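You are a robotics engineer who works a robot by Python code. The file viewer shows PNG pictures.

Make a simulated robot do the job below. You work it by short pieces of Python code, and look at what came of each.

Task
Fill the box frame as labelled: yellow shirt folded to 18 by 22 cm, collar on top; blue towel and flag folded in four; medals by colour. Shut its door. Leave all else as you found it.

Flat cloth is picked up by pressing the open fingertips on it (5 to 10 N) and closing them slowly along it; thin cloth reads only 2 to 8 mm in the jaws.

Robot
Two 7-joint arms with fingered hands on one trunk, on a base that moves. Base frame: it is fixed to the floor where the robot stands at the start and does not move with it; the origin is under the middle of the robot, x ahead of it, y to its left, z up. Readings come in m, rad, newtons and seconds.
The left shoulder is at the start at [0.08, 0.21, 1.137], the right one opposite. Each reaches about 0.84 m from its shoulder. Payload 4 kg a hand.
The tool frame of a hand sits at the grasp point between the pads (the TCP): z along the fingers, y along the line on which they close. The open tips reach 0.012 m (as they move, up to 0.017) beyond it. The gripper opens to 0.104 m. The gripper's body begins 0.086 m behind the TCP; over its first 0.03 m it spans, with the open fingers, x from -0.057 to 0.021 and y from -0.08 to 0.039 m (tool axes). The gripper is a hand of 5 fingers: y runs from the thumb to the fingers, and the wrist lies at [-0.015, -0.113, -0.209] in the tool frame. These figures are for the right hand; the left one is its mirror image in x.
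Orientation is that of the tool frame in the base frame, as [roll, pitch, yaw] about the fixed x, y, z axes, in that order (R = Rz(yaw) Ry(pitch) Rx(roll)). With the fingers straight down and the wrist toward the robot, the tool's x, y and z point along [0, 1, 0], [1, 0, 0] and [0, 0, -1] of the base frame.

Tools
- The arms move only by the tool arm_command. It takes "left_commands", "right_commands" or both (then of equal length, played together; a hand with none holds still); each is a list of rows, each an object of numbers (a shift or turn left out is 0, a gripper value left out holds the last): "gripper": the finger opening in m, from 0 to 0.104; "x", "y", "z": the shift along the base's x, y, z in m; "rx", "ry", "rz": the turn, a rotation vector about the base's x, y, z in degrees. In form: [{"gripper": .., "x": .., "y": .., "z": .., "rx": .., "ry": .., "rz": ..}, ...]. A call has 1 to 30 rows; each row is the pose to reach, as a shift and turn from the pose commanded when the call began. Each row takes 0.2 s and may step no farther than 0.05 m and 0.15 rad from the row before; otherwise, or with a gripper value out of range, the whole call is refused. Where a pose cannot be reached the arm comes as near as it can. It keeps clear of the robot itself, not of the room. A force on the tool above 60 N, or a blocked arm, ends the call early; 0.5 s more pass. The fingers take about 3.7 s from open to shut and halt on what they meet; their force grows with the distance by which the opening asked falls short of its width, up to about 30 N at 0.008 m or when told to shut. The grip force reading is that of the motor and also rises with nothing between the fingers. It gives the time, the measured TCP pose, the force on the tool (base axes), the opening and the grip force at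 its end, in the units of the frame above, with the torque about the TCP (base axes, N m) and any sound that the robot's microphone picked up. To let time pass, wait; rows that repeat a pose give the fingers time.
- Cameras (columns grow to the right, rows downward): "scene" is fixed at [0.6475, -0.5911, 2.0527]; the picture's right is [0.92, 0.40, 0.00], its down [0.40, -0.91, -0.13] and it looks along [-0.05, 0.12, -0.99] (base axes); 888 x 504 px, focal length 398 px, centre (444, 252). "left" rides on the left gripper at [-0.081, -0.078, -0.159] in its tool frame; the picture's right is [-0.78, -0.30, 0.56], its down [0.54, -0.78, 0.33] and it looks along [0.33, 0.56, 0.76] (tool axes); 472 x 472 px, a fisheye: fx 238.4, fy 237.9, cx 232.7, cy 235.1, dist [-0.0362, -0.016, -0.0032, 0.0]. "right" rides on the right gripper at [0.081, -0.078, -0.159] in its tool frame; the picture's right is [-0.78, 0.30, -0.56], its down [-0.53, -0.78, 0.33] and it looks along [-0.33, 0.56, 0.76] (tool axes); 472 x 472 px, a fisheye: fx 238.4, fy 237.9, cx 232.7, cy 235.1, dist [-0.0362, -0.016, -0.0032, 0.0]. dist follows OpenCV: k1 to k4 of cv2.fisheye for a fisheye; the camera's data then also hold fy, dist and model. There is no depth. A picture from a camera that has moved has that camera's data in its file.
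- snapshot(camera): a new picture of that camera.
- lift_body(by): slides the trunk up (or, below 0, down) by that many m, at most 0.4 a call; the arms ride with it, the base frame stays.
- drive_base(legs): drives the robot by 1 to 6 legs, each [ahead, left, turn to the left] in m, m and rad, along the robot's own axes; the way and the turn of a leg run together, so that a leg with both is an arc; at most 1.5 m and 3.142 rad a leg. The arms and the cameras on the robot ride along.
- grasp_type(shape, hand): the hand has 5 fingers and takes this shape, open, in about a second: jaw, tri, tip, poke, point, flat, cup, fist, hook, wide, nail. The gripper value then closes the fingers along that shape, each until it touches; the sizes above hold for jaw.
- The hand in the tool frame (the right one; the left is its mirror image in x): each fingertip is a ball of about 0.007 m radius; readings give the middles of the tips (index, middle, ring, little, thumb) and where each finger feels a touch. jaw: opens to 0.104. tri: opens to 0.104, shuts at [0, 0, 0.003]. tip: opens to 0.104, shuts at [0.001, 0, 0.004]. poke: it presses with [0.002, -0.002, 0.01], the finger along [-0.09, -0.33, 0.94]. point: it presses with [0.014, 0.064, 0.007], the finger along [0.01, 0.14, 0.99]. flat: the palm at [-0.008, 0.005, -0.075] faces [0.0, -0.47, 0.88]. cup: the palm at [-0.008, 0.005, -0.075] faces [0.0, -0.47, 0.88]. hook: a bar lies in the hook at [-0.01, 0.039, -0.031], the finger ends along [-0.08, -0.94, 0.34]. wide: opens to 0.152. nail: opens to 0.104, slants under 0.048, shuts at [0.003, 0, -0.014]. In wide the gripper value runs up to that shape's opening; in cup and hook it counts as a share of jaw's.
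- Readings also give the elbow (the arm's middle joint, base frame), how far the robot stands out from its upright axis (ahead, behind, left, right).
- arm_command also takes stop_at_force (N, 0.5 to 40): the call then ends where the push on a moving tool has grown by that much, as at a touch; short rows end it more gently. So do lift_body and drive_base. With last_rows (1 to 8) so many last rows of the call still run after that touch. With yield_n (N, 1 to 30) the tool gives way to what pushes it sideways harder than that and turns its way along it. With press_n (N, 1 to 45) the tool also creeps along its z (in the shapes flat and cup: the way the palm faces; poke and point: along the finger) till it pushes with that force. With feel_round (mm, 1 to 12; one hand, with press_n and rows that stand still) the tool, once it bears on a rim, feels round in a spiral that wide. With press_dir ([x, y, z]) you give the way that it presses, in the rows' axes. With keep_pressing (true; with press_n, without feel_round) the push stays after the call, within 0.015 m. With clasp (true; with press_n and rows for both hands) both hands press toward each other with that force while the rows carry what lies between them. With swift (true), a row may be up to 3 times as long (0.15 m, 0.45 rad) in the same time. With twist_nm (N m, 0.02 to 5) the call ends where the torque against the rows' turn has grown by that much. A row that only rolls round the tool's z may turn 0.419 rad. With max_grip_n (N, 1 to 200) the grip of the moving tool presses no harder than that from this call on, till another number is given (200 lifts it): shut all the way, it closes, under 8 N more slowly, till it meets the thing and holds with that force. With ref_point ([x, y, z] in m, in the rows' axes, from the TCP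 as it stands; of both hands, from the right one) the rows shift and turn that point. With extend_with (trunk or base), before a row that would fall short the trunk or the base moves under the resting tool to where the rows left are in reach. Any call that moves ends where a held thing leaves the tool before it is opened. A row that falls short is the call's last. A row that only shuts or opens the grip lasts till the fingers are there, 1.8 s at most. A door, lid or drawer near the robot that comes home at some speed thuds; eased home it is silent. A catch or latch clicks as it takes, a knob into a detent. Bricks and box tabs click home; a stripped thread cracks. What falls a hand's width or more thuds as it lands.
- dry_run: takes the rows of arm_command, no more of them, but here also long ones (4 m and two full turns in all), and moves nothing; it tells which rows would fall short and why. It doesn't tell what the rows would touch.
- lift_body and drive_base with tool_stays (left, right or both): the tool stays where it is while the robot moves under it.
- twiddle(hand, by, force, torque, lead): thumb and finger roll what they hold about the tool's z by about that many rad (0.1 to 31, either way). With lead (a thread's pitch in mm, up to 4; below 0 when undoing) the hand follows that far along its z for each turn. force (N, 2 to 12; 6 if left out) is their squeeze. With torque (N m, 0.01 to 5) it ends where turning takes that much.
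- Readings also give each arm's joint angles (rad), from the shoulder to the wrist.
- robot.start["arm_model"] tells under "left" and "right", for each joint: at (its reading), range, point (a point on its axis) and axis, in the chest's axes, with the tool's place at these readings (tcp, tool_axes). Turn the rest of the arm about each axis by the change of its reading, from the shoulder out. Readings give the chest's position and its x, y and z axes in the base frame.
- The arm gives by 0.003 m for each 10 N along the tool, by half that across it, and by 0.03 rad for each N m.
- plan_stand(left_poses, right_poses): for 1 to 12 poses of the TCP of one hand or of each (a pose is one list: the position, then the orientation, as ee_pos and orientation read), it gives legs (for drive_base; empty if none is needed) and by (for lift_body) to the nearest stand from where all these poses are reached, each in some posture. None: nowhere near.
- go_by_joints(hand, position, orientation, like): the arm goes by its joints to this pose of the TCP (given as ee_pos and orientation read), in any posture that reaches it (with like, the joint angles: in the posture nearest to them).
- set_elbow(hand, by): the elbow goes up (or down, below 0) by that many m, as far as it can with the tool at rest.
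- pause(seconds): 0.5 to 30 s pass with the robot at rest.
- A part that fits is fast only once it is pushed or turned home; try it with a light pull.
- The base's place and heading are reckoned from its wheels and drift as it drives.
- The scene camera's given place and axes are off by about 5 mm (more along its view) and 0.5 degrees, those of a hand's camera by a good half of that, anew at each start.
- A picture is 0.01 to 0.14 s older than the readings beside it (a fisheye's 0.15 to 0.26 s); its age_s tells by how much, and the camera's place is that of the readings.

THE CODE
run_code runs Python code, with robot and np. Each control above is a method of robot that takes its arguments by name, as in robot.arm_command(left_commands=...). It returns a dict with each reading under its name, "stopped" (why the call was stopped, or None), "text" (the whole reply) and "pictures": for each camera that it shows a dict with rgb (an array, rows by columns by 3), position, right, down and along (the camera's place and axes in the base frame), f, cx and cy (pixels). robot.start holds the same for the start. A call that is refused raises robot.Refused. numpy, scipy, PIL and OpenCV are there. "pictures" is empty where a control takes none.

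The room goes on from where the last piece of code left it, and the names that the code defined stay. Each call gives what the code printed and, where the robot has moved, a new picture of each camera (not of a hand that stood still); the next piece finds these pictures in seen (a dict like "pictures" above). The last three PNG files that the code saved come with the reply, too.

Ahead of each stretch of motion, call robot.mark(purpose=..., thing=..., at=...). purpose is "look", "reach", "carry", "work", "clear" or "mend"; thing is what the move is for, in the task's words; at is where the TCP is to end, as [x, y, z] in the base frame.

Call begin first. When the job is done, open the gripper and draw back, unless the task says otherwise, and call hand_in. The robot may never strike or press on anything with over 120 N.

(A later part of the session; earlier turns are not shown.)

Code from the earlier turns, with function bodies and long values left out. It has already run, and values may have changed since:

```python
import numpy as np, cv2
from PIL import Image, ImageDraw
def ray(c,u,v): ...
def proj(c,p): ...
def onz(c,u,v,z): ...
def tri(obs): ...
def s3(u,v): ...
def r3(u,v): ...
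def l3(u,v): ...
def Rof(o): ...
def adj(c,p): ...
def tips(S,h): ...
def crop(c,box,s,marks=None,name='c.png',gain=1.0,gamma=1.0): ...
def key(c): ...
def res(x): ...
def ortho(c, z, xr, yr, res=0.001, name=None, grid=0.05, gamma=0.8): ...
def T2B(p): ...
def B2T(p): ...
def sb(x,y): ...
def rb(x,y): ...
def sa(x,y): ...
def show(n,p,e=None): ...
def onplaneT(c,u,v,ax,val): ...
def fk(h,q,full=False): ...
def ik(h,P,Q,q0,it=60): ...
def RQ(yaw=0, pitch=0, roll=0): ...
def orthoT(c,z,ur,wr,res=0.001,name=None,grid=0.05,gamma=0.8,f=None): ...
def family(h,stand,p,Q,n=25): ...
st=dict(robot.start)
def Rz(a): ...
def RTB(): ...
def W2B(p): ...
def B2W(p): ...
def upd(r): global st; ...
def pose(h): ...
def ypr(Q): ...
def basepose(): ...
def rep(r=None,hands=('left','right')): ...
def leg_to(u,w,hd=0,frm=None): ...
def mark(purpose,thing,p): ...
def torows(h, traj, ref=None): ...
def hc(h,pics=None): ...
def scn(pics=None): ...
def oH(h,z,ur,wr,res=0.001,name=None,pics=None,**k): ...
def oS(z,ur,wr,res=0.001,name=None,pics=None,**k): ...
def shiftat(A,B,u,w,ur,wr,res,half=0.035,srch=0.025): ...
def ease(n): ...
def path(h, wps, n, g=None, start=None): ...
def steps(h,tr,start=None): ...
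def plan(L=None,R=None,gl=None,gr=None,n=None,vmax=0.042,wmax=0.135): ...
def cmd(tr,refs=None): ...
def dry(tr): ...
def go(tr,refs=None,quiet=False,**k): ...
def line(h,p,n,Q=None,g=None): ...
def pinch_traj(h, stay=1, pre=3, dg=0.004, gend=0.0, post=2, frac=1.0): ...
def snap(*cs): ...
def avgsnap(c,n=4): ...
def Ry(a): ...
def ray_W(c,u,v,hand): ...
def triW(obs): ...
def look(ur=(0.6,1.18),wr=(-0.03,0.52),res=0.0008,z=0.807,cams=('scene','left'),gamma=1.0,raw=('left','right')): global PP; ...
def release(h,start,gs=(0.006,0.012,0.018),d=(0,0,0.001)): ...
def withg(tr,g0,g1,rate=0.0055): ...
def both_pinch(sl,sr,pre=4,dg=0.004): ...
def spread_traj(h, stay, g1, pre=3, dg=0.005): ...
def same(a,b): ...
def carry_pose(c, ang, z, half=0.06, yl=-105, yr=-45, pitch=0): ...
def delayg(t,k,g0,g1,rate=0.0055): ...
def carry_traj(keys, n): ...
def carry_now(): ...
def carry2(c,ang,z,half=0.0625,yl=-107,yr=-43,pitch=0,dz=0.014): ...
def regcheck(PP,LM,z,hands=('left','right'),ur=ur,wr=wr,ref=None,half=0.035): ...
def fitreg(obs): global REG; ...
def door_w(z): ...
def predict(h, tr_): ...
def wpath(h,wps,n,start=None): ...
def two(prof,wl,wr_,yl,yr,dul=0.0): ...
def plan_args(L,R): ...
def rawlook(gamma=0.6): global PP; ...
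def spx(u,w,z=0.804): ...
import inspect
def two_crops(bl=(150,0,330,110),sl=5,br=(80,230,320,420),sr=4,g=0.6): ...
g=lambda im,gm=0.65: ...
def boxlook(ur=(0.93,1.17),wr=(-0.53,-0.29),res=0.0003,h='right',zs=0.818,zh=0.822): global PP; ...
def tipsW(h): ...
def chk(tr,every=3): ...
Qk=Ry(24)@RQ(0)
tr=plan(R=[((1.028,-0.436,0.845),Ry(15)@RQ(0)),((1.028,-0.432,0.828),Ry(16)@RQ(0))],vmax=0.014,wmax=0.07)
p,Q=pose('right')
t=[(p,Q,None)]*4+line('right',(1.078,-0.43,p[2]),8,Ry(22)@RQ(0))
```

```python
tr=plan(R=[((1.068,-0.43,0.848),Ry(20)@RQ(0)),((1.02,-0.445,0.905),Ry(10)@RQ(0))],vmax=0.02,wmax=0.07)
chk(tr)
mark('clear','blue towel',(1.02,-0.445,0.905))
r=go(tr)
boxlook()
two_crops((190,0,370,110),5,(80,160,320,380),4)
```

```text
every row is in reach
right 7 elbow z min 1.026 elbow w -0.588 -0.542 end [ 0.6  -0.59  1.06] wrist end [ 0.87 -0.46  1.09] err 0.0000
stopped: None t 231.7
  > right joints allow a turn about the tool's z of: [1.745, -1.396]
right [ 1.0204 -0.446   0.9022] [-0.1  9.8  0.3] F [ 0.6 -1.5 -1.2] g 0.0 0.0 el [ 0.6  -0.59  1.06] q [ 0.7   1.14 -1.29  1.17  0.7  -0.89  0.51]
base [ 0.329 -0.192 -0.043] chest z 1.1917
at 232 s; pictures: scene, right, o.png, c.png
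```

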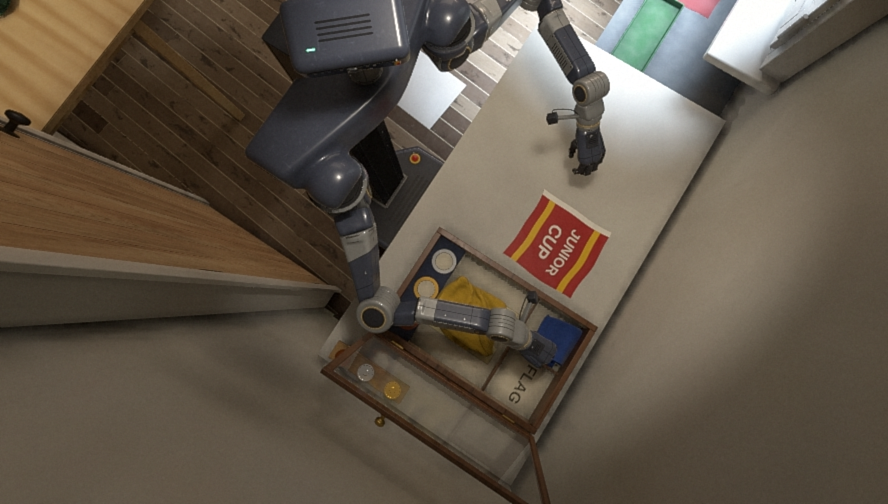

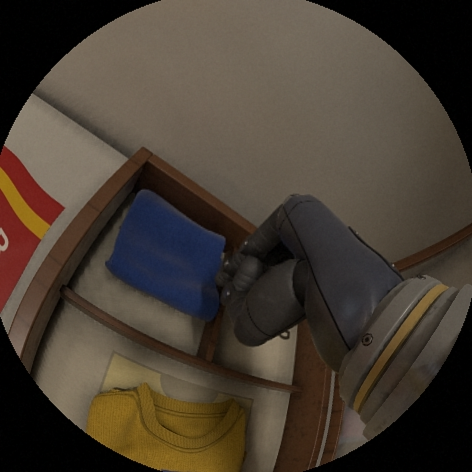

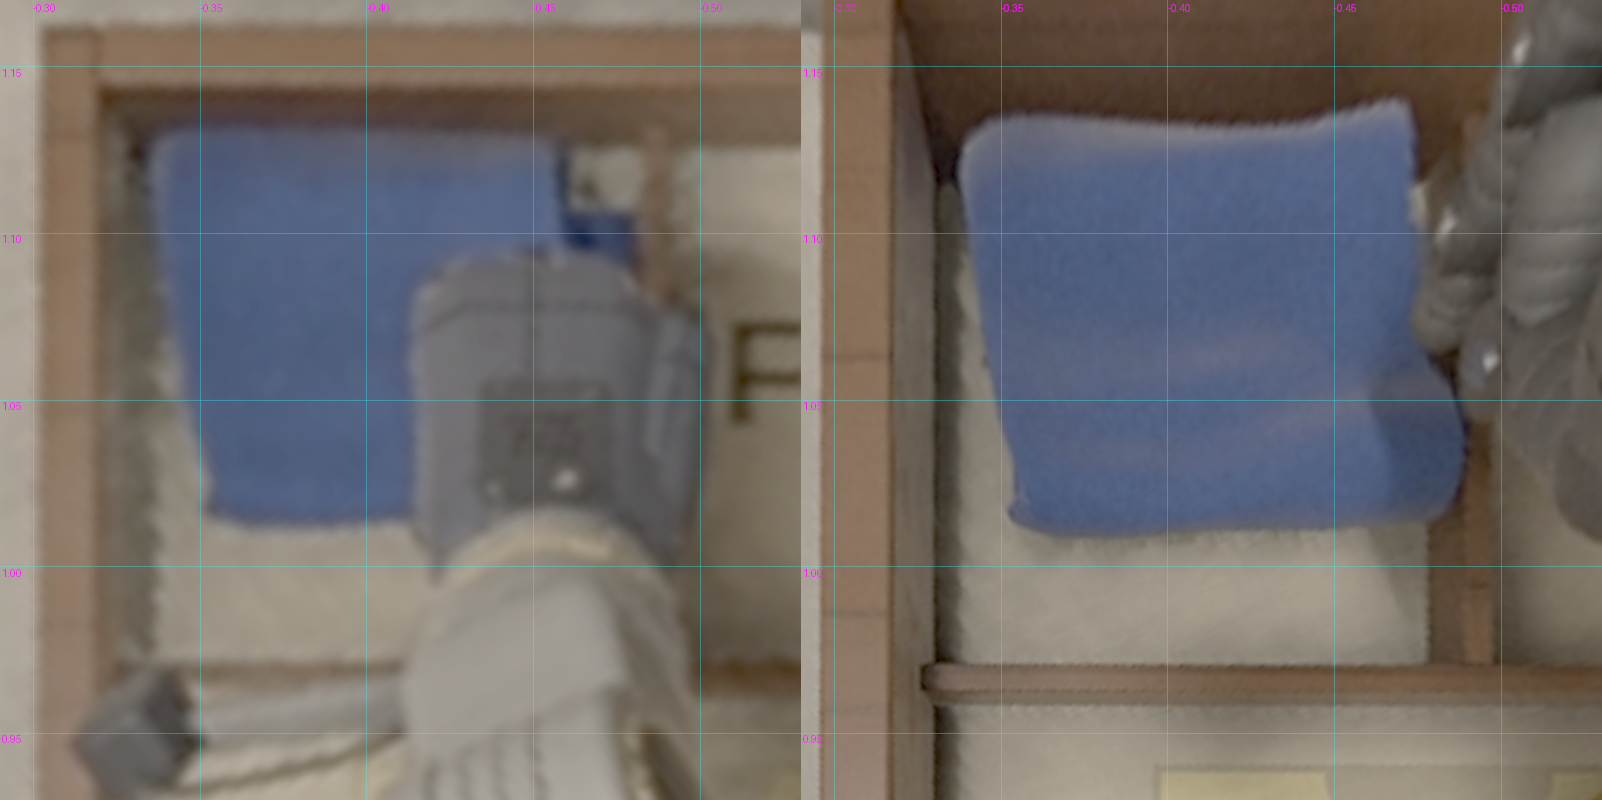

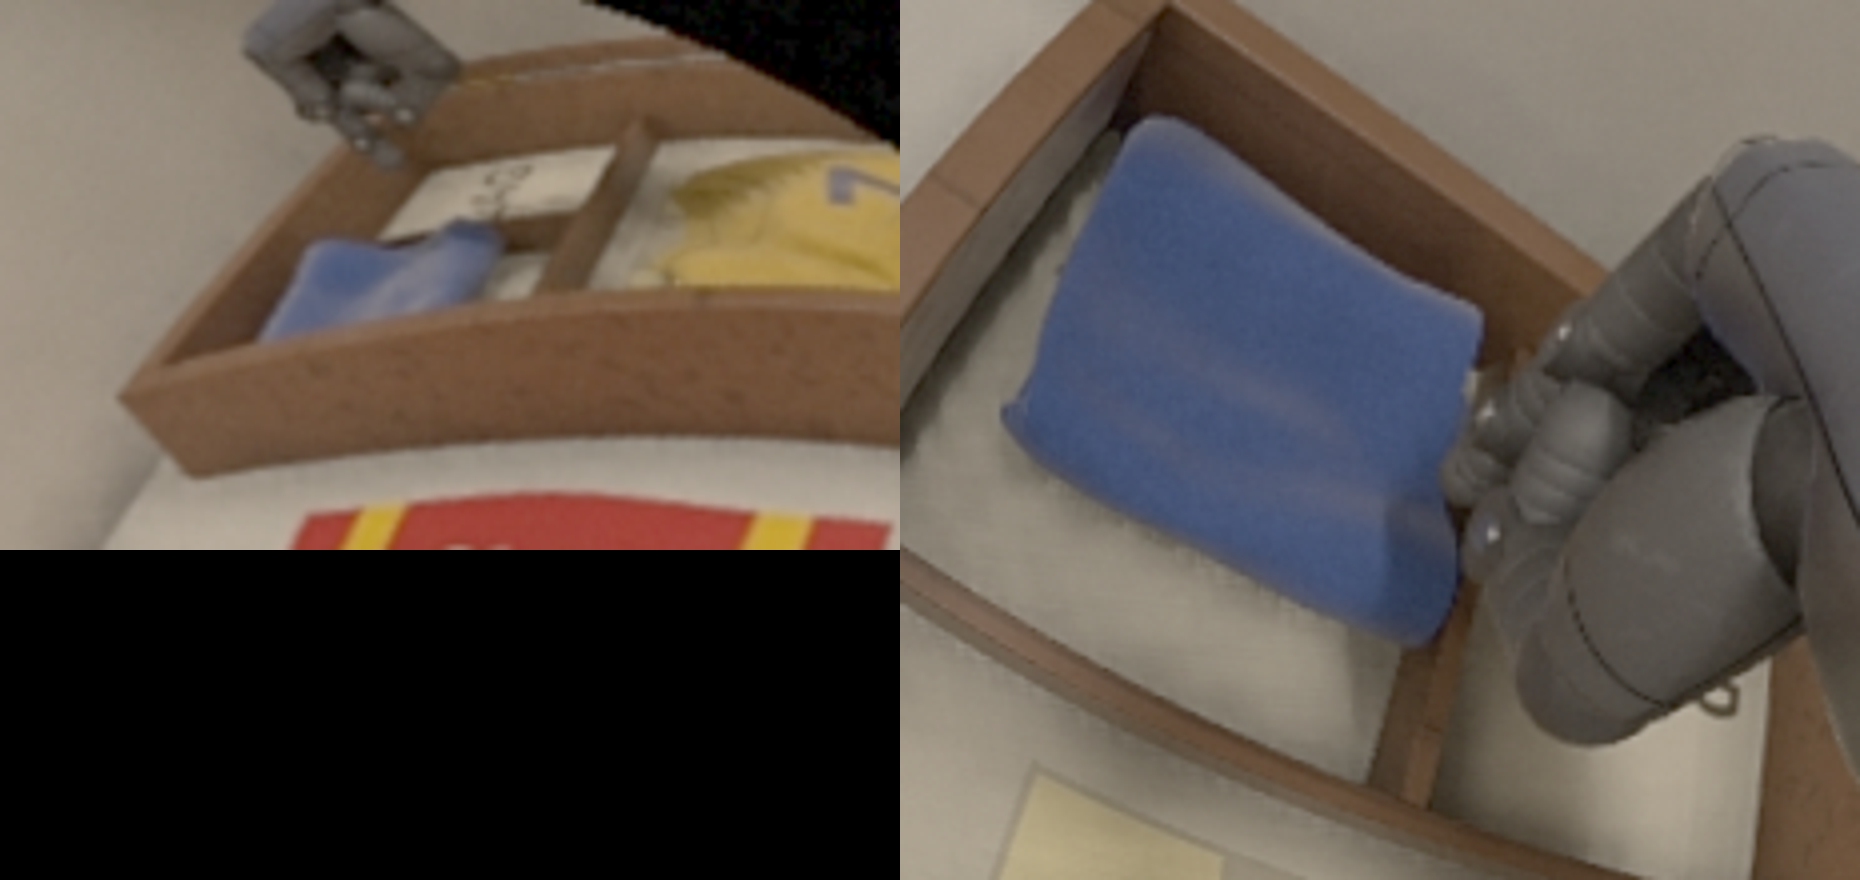

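```python
PP=snap();PP['scene']=avgsnap('scene',5)
ur=(0.76,1.10);wr=(-0.33,0.03)
a=oS(0.803,ur,wr,0.0004,pics=PP)[0];b=oH('left',0.803,ur,wr,0.0004,pics=PP)[0]
Image.fromarray(np.hstack([np.array(a),np.array(b)])).save('o.png')
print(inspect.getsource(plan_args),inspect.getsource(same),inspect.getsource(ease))
```

```text
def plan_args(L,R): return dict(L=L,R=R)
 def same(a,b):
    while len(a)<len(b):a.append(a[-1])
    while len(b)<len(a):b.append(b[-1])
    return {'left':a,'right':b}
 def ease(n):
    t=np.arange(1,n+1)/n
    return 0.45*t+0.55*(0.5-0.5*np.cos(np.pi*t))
at 232 s; pictures: o.png
```

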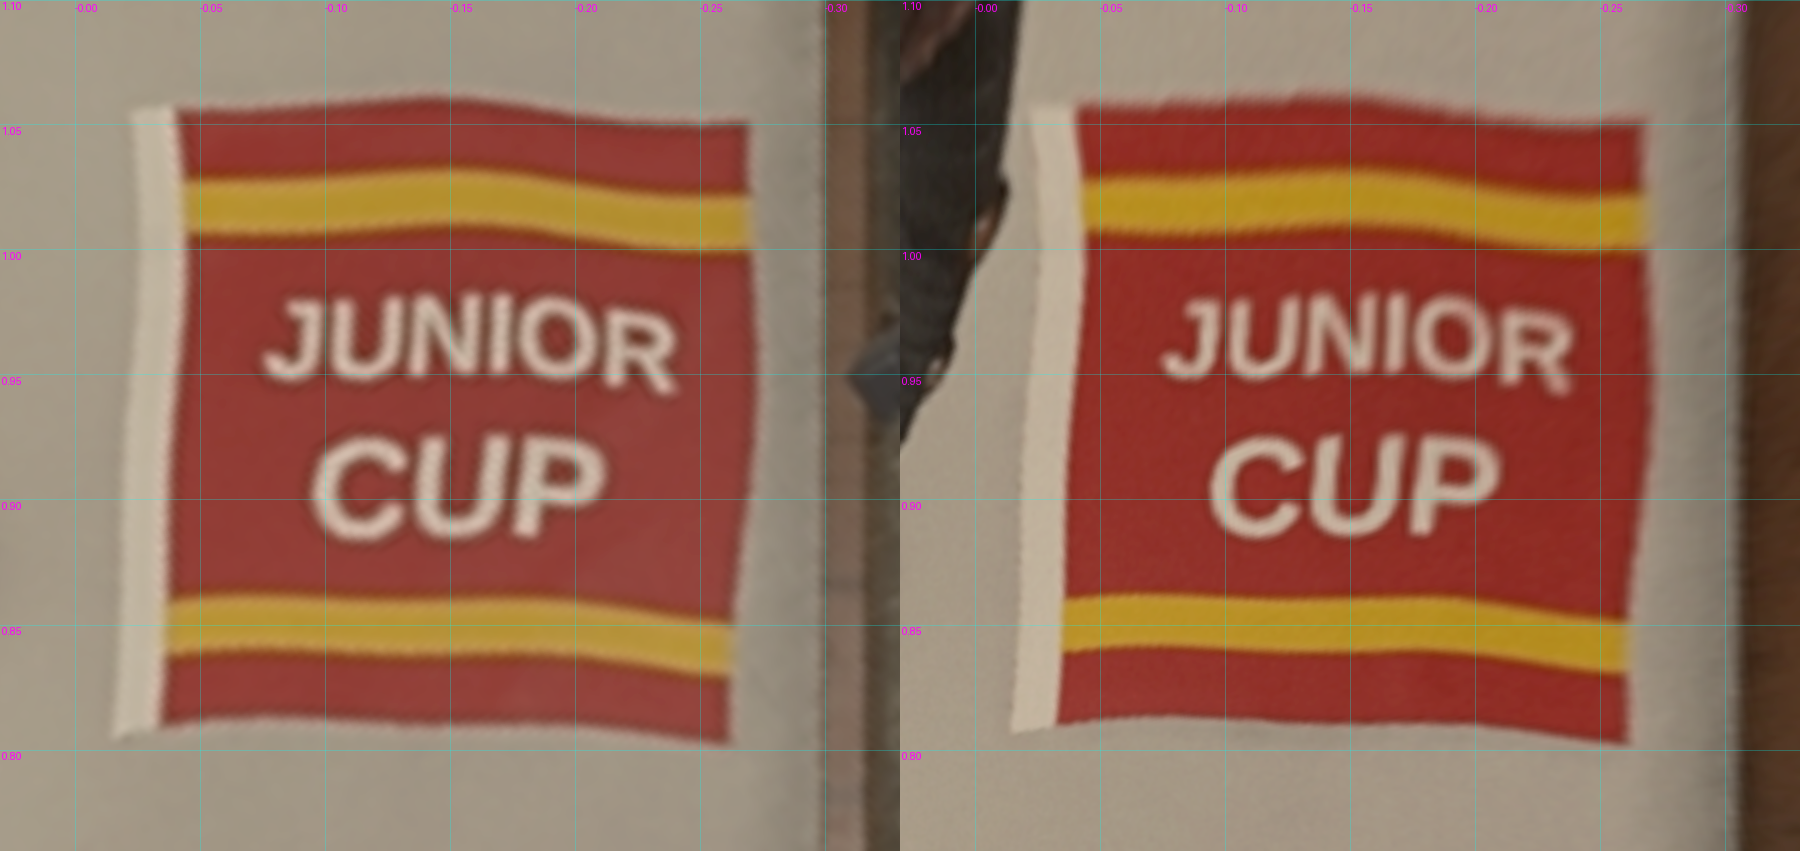

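```python
mark('reach','flag',(0.927,-0.245,0.817))
r=robot.grasp_type(shape='jaw',hand='right');upd(r)
QL=RQ(-8);QR=RQ(8)
tr=plan(L=[((0.905,-0.015,0.885),RQ(-18)),((0.933,-0.043,0.845),QL),((0.933,-0.043,0.817),QL)],
        R=[((0.975,-0.34,0.912),Ry(5)@RQ(4)),((0.935,-0.252,0.895),QR),((0.927,-0.245,0.85),QR),((0.927,-0.245,0.817),QR)],gl=0.03,gr=0.03,n=15,vmax=0.03)
chk(tr)
r=go(tr)
def rawpair(g=0.8):
    global PP
    PP=snap();Image.fromarray(np.hstack([np.array(crop(PP[h],(0,0,472,472),2,None,None,gamma=g)) for h in ('left','right')])).save('b.png')
rawpair()
```

```text
every row is in reach
left 16 elbow z min 1.092 elbow w 0.204 0.301 end [0.62 0.2  1.09] wrist end [ 0.82 -0.01  1.03] err 0.0002
right 16 elbow z min 1.028 elbow w -0.586 -0.513 end [ 0.63 -0.51  1.03] wrist end [ 0.82 -0.28  1.03] err 0.0002
stopped: None t 236.4
  > left joints allow a turn about the tool's z of: [1.745, -1.92]
  > right joints allow a turn about the tool's z of: [1.745, -1.745]
left [ 0.9326 -0.0428  0.8168] [-8.2 -0.1  0.3] F [-0.2 -2.1  2.5] g 0.0291 0.1 el [0.62 0.2  1.09] q [ 0.64  1.22 -1.74  1.34  0.76 -0.86  0.86]
right [ 0.9265 -0.2448  0.8169] [ 7.8 -0.1 -0.1] F [ 1.7 -1.3  0. ] g 0.0299 0.1 el [ 0.63 -0.51  1.03] q [ 0.39  1.   -1.43  1.29  0.51 -1.08  0.86]
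base [ 0.329 -0.192 -0.043] chest z 1.1915
at 236 s; pictures: scene, right, left, b.png
```

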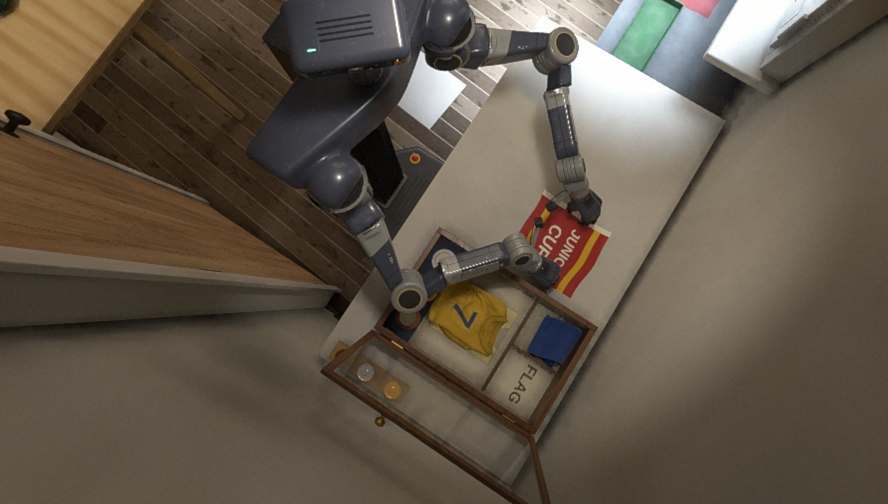

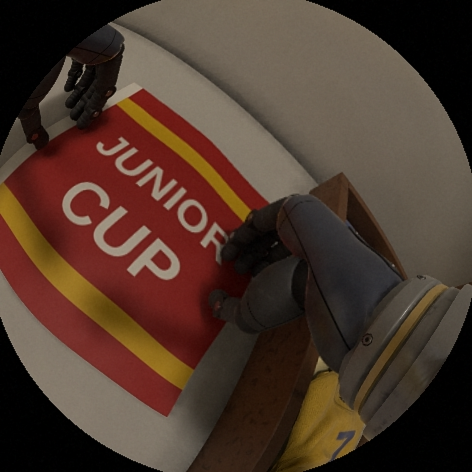

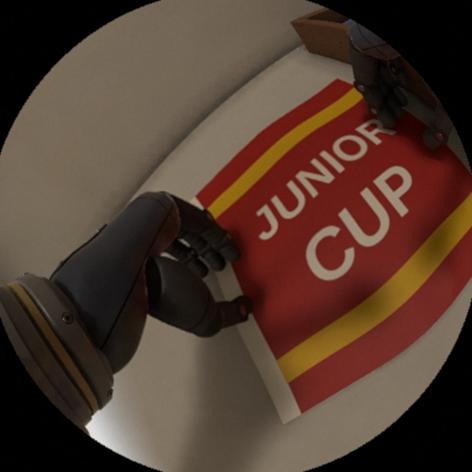

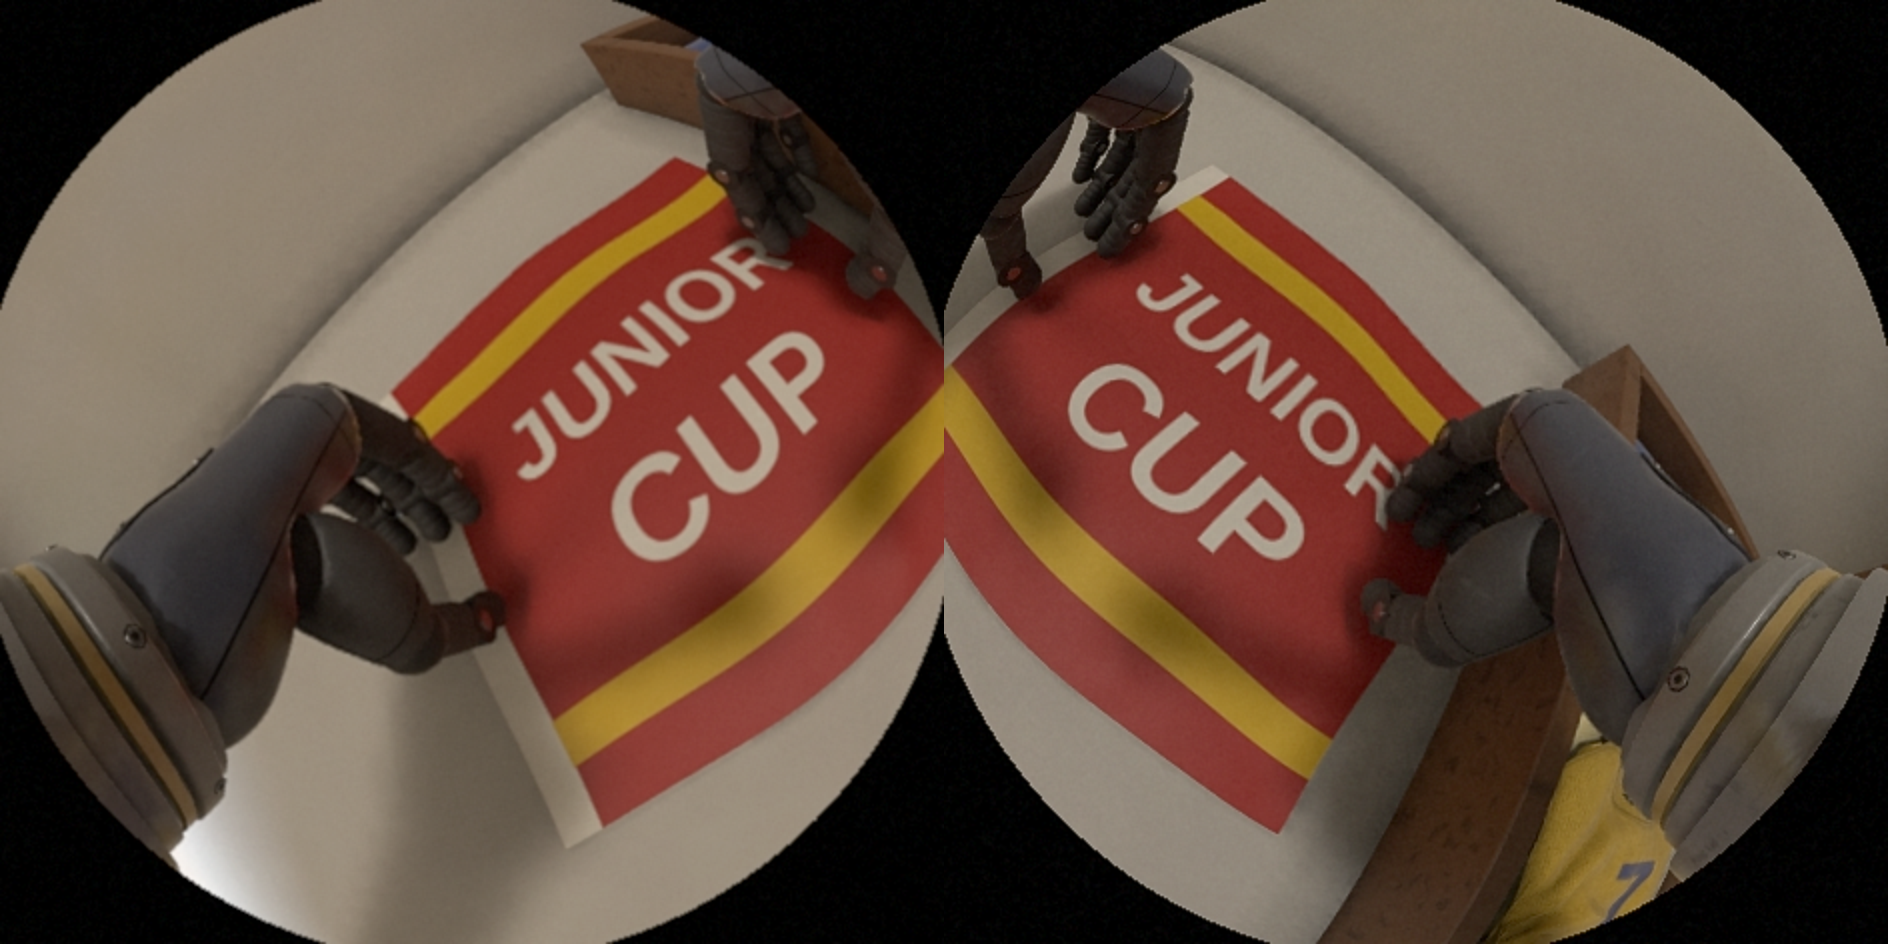

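```python
mark('work','flag',(0.927,-0.245,0.814))
r=go(both_pinch(0,0,pre=4,dg=0.004),press_n=7)
rawpair()
u0=0.927;dl=0.005
prof=[(u0,0.87,0,0.0),(u0+0.045,0.942,8,0.015),(u0+0.10,0.953,18,0.03),(u0-0.01,0.925,22,0.03),(u0-0.06,0.895,24,0.03),(u0-0.115,0.85,22,0.03),(u0-0.155,0.822,18,0.03)]
Lw=[((u+dl*(1 if i==0 else 0),-0.043+s,z),Ry(p)@RQ(-8)) for i,(u,z,p,s) in enumerate(prof)]
Rw=[((u,-0.245+s,z),Ry(p)@RQ(8)) for u,z,p,s in prof]
trF=plan(L=Lw,R=Rw,vmax=0.03);chk(trF)
for x in predict('right',trF['right'])[::3]: print(x[0].round(2),x[1].round(2))
```

```text
stopped: stopped in row 5 (left hand): the held thing left the tool; the commanded pose is now the measured one t 238.5
  > left joints allow a turn about the tool's z of: [1.745, -1.92]
  > right joints allow a turn about the tool's z of: [1.745, -1.745]
  > stopped in row 5 (left hand): the held thing left the tool; the commanded pose is now the measured one
left [ 0.9334 -0.0436  0.8135] [-8.2  0.2  0.3] F [-1.6 -0.1  8. ] g 0.0247 0.1 el [0.62 0.2  1.09] q [ 0.64  1.2  -1.74  1.33  0.75 -0.84  0.86]
right [ 0.9277 -0.2441  0.8103] [7.9 0.3 0. ] F [ 1.7 -1.7  2.2] g 0.0164 5.5 el [ 0.63 -0.51  1.02] q [ 0.38  0.99 -1.43  1.27  0.49 -1.05  0.86]
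base [ 0.329 -0.192  0.014] chest z 1.1915
every row is in reach
left 29 elbow z min 1.017 elbow w 0.204 0.265 end [0.43 0.26 1.02] wrist end [0.6  0.02 0.99] err 0.0002
right 29 elbow z min 0.967 elbow w -0.54 -0.482 end [ 0.55 -0.54  0.97] wrist end [ 0.6  -0.25  0.99] err 0.0002
[ 0.63 -0.51  1.03] [ 0.82 -0.28  1.03]
[ 0.64 -0.52  1.04] [ 0.82 -0.28  1.06]
[ 0.65 -0.52  1.06] [ 0.81 -0.27  1.1 ]
[ 0.67 -0.5   1.08] [ 0.83 -0.26  1.13]
[ 0.67 -0.48  1.08] [ 0.85 -0.25  1.12]
[ 0.65 -0.51  1.05] [ 0.78 -0.25  1.09]
[ 0.61 -0.53  1.02] [ 0.71 -0.25  1.06]
[ 0.58 -0.53  0.99] [ 0.66 -0.25  1.03]
[ 0.56 -0.54  0.98] [ 0.63 -0.25  1.  ]
[ 0.55 -0.54  0.97] [ 0.61 -0.25  0.99]
at 239 s; pictures: scene, right, left, b.png
```

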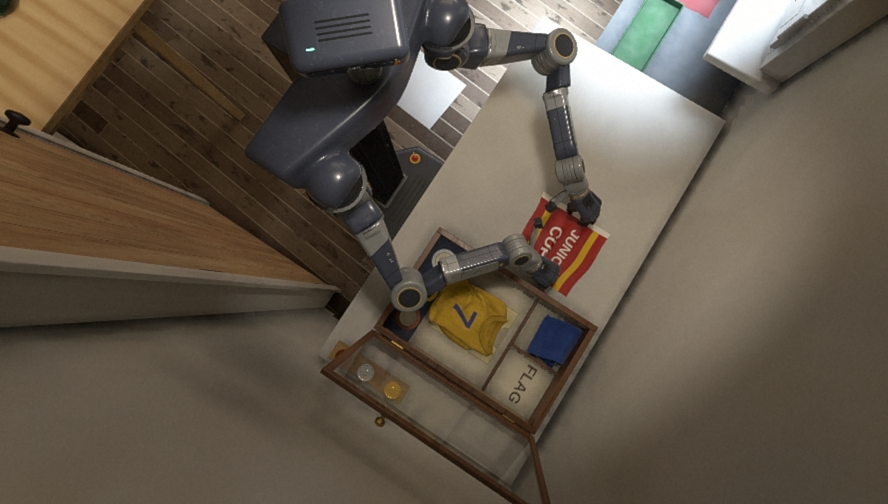

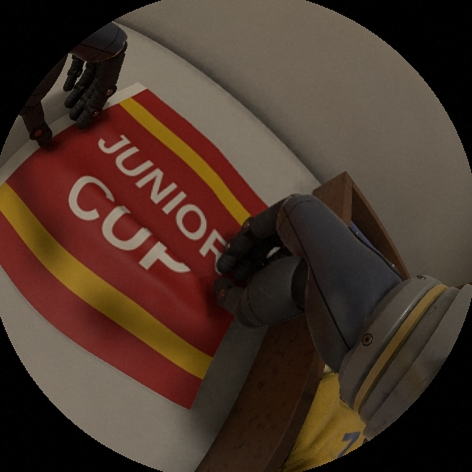

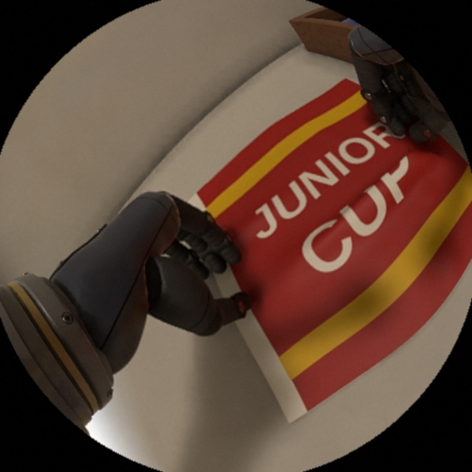

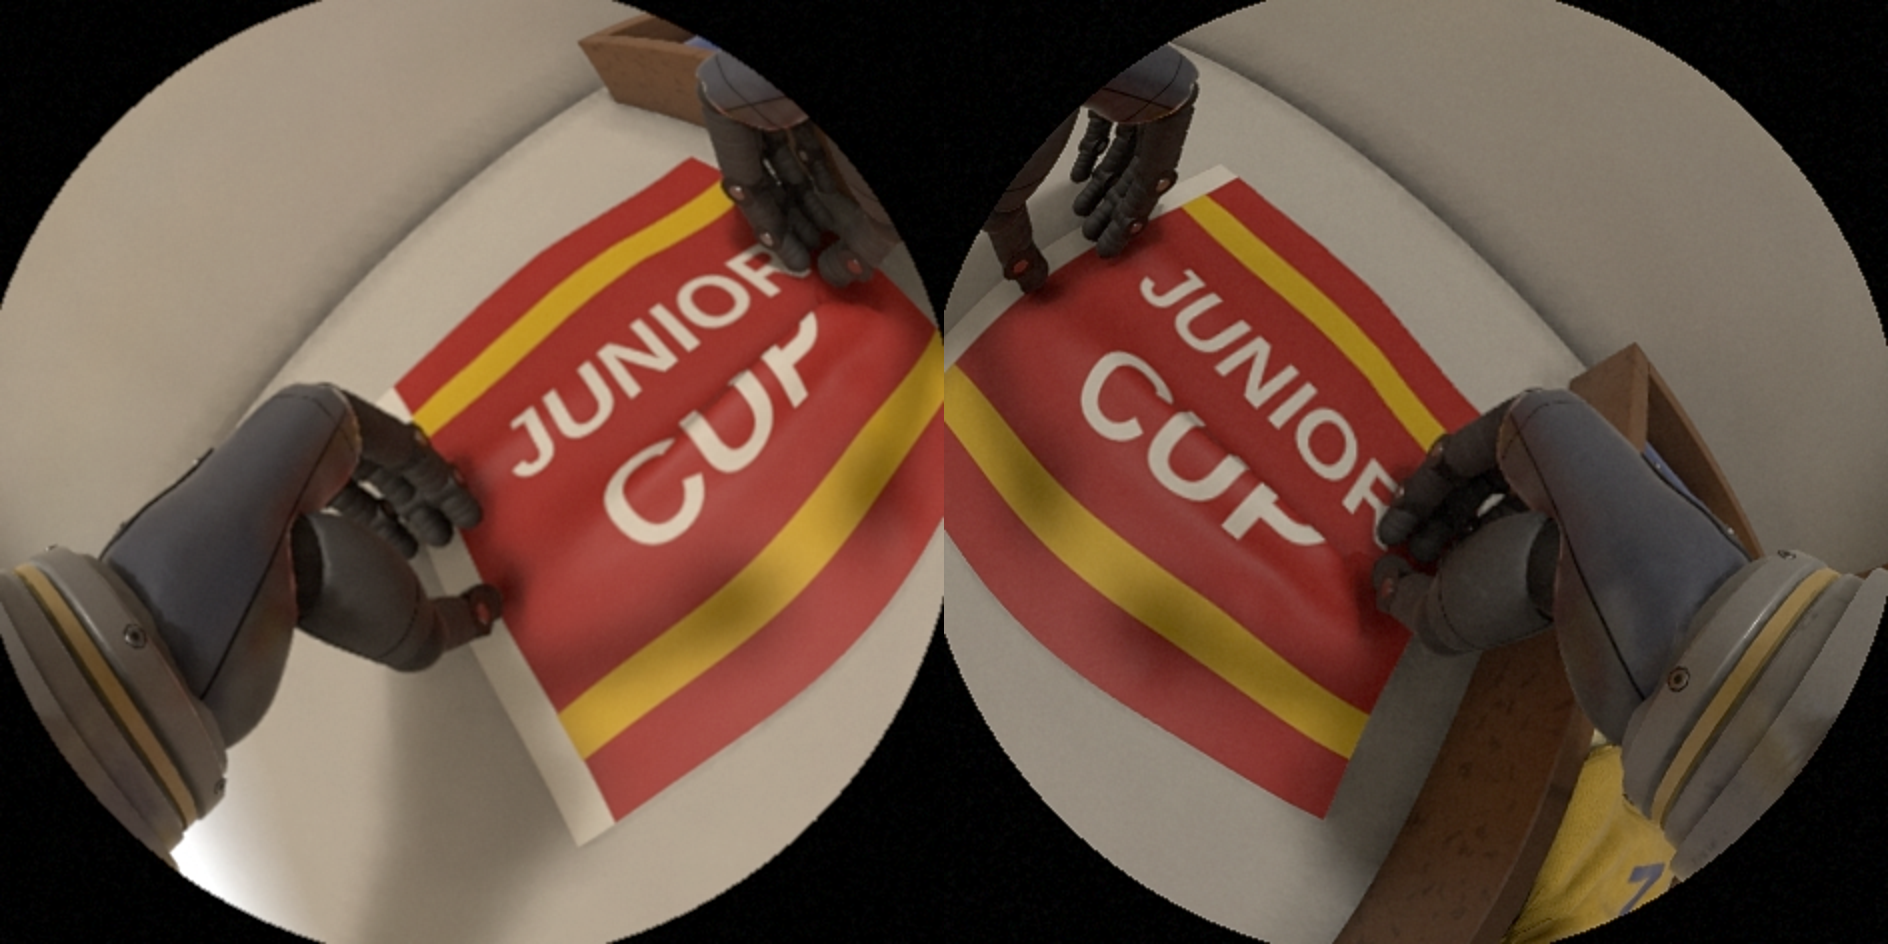

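```python
r=go(both_pinch(0,0,pre=1,dg=0.004),press_n=6)
rawpair()
```

```text
stopped: stopped in row 5 (left hand): the held thing left the tool; the commanded pose is now the measured one t 240.7
  > left joints allow a turn about the tool's z of: [1.745, -1.92]
  > right joints allow a turn about the tool's z of: [1.745, -1.745]
  > stopped in row 5 (left hand): the held thing left the tool; the commanded pose is now the measured one
left [ 0.9349 -0.0437  0.8113] [-8.2 -0.   0.3] F [-0.9 -0.7  4.8] g 0.0083 21.8 el [0.62 0.2  1.09] q [ 0.64  1.2  -1.73  1.32  0.75 -0.85  0.85]
right [ 0.9289 -0.2438  0.8093] [7.9 0.3 0.1] F [ 1.  -0.7  1.4] g 0.0029 29.7 el [ 0.63 -0.51  1.02] q [ 0.38  0.99 -1.43  1.27  0.49 -1.05  0.86]
base [ 0.329 -0.192 -0.043] chest z 1.1913
at 241 s; pictures: scene, right, left, b.png
```

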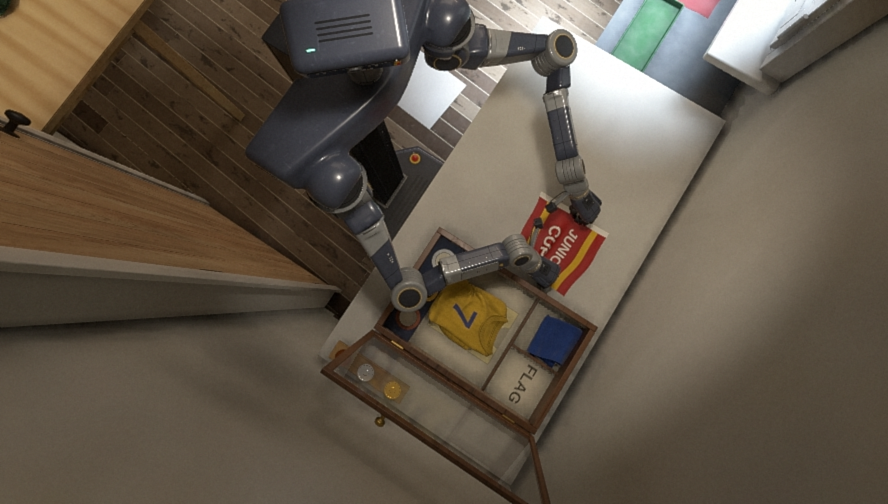

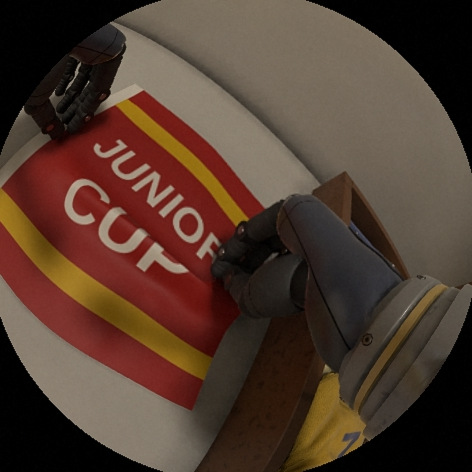

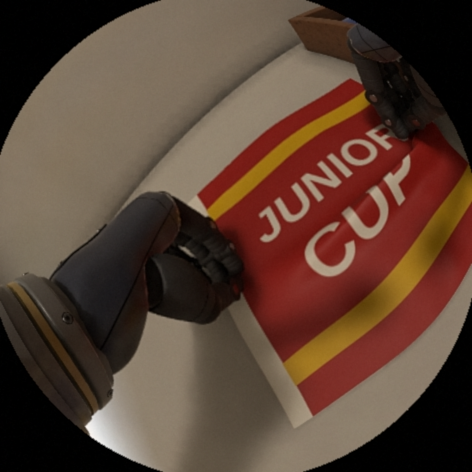

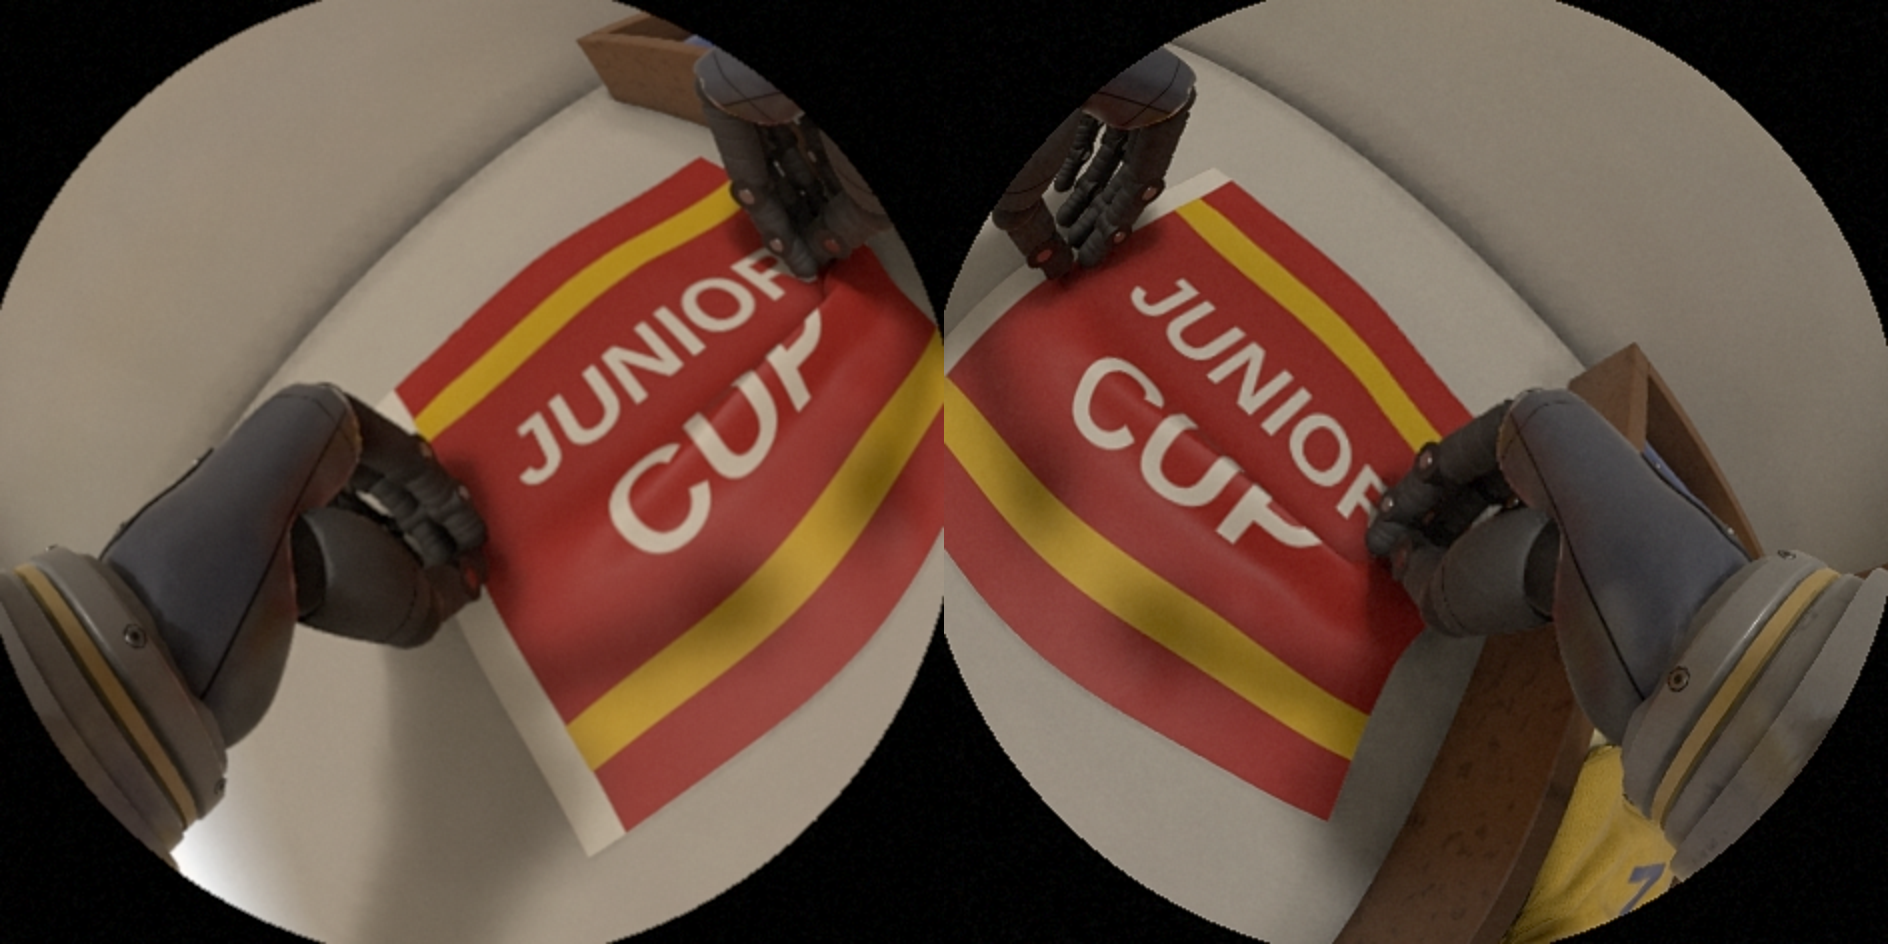

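```python
PP['left']=avgsnap('left');PP['right']=avgsnap('right')
ims=[crop(PP['left'],(185,230,285,330),6,None,None,gamma=0.55),crop(PP['right'],(20,80,120,180),6,None,None,gamma=0.55),
     crop(PP['left'],(360,80,460,180),6,None,None,gamma=0.55),crop(PP['right'],(170,235,270,335),6,None,None,gamma=0.55)]
Image.fromarray(np.vstack([np.hstack([np.array(i) for i in ims[:2]]),np.hstack([np.array(i) for i in ims[2:]])])).save('c.png')
print(st['left_fingertips'],st['right_fingertips']);print(r['text'])
```

```text
[[-0.0056, 0.0093, 0.0019], [0.0111, 0.0098, 0.0021], [0.0282, 0.0093, -0.0002], [0.0439, 0.012, -0.0115], [0.0006, 0.001, -0.0013]] [[0.0079, 0.0005, -0.0001], [-0.0101, 0.0046, 0.0018], [-0.027, 0.0041, -0.0005], [-0.0437, 0.005, -0.0124], [0.0012, 0.0109, -0.0068]]
clock: 240.7
left_ee_pos: [0.9154, -0.1996, 0.8113]
left_orientation: [3.142, -0.005, 1.265]
left_contact_force: [-1.0, -0.5, 4.8]
left_mean force: [-0.76, -0.48, 5.18]
left_ft_torque: [0.63, 0.24, 0.02]
left_grip_width: 0.0083
left_gripper_force: 21.8
left_shape: jaw
left_fingertips: [[-0.0056, 0.0093, 0.0019], [0.0111, 0.0098, 0.0021], [0.0282, 0.0093, -0.0002], [0.0439, 0.012, -0.0115], [0.0006, 0.001, -0.0013]]
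left_joint angles: [0.637, 1.203, -1.733, 1.325, 0.752, -0.846, 0.853]
left_elbow: [0.646, 0.093, 1.086]
right_ee_pos: [0.8769, -0.3961, 0.8093]
right_orientation: [3.136, -0.002, 1.545]
right_contact_force: [0.9, -0.9, 1.4]
right_mean force: [1.37, -1.36, 5.44]
right_ft_torque: [0.13, 0.24, 0.09]
right_grip_width: 0.0029
right_gripper_force: 29.7
right_shape: jaw
right_fingertips: [[0.0079, 0.0005, -0.0001], [-0.0101, 0.0046, 0.0018], [-0.027, 0.0041, -0.0005], [-0.0437, 0.005, -0.0124], [0.0012, 0.0109, -0.0068]]
right_joint angles: [0.382, 0.986, -1.426, 1.267, 0.492, -1.049, 0.859]
right_elbow: [0.538, -0.612, 1.023]
left joints allow a turn about the tool's z of: [1.745, -1.92]
right joints allow a turn about the tool's z of: [1.745, -1.745]
trunk travel left (down, up): [-0.567, 0.273]
robot x, y, heading: [0.2931, -0.2473, -0.164]
stands out: [0.66, 0.27, 0.46, 0.4]
chest position: [0.2954, -0.2463, 1.1913]
chest axes: [[0.9864, -0.1643, -0.0032], [0.1643, 0.9864, -0.0001], [0.0032, -0.0004, 1.0]]
stopped in row 5 (left hand): the held thing left the tool; the commanded pose is now the measured one
at 241 s; pictures: c.png
```

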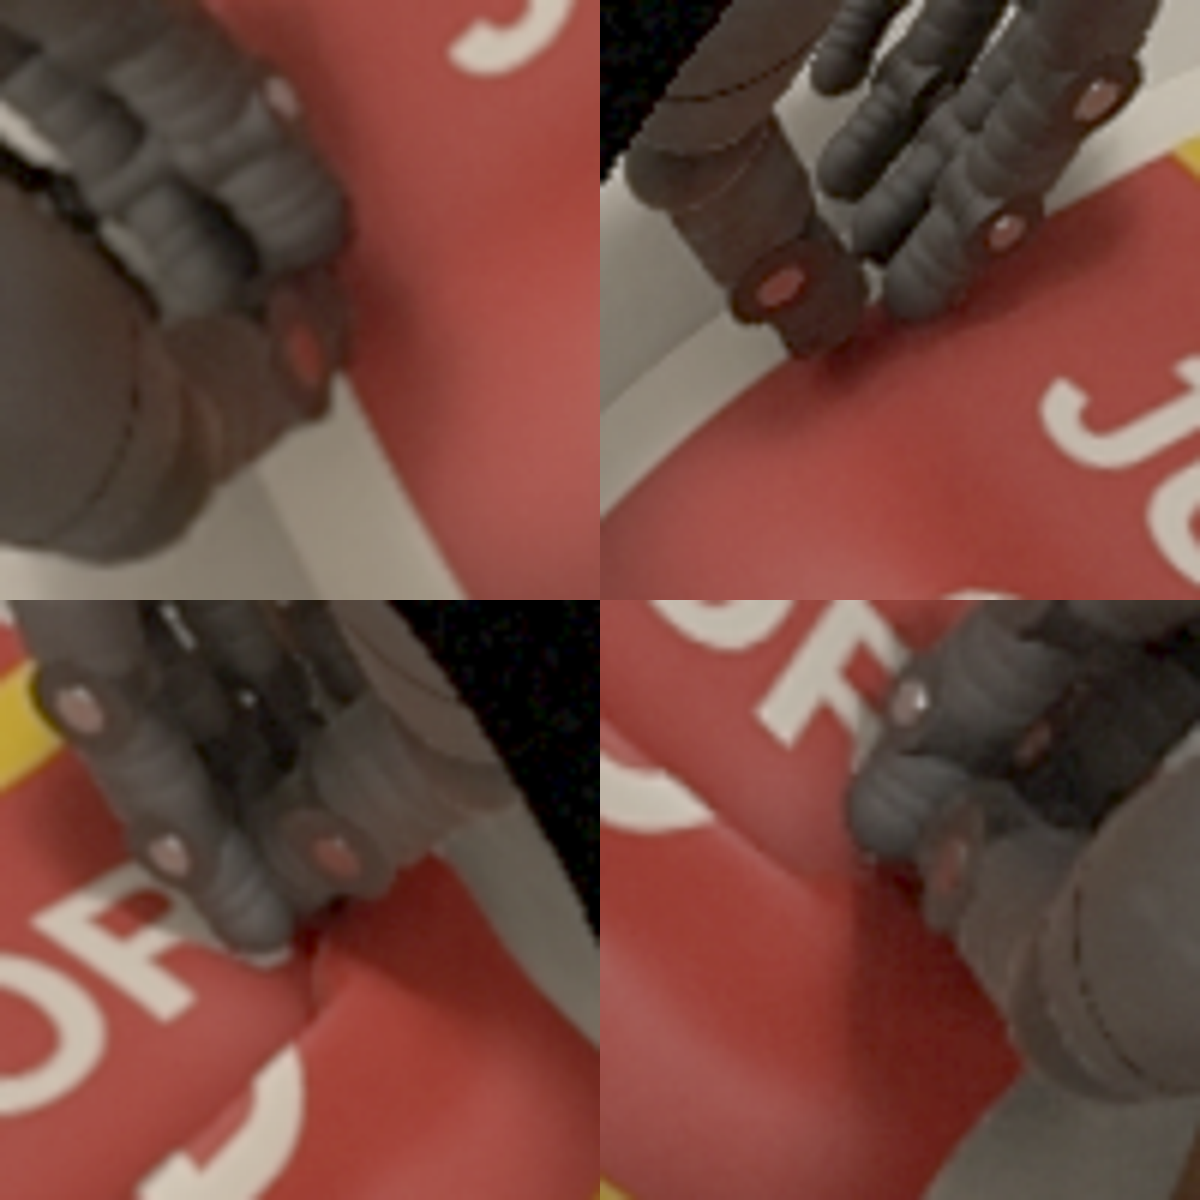

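```python
mark('mend','flag',(0.929,-0.244,0.828))
pl,Ql=pose('left');pr,Qr=pose('right')
tl=[(pl+[0,0,dz],Ql,g) for dz,g in [(0.006,None),(0.012,0.012),(0.015,0.018),(0.015,0.0235),(0.015,0.029),(0.015,0.0345),(0.015,0.04)]]
tr_=[(pr+[0,0,dz],Qr,None) for dz in (0.004,0.009,0.014,0.018,0.018,0.018,0.018)]
r=go({'left':tl,'right':tr_})
print(st['left_fingertips'],st['right_fingertips'])
rawpair()
```

```text
stopped: None t 243.2
  > left joints allow a turn about the tool's z of: [1.745, -2.094]
  > right joints allow a turn about the tool's z of: [1.745, -1.745]
left [ 0.934  -0.0438  0.8259] [-8.2 -0.1  0.3] F [-0.2  0.8  0.4] g 0.0395 0.1 el [0.62 0.2  1.09] q [ 0.64  1.23 -1.72  1.35  0.77 -0.88  0.85]
right [ 0.9285 -0.2434  0.8275] [7.9 0.4 0.1] F [ 1.5 -0.2 -1.5] g 0.0049 0.1 el [ 0.63 -0.51  1.03] q [ 0.39  1.01 -1.4   1.3   0.51 -1.09  0.85]
base [ 0.329 -0.192 -0.043] chest z 1.1914
[[-0.0065, 0.0264, 0.0038], [0.0106, 0.0272, 0.0034], [0.028, 0.0279, 0.0002], [0.0427, 0.0291, -0.0123], [0.0003, -0.0274, 0.0038]] [[0.0112, 0.0075, 0.006], [-0.012, 0.004, 0.0038], [-0.027, 0.0041, -0.0005], [-0.0417, 0.0055, -0.0114], [-0.0038, -0.0116, -0.0005]]
at 243 s; pictures: scene, right, left, b.png
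```

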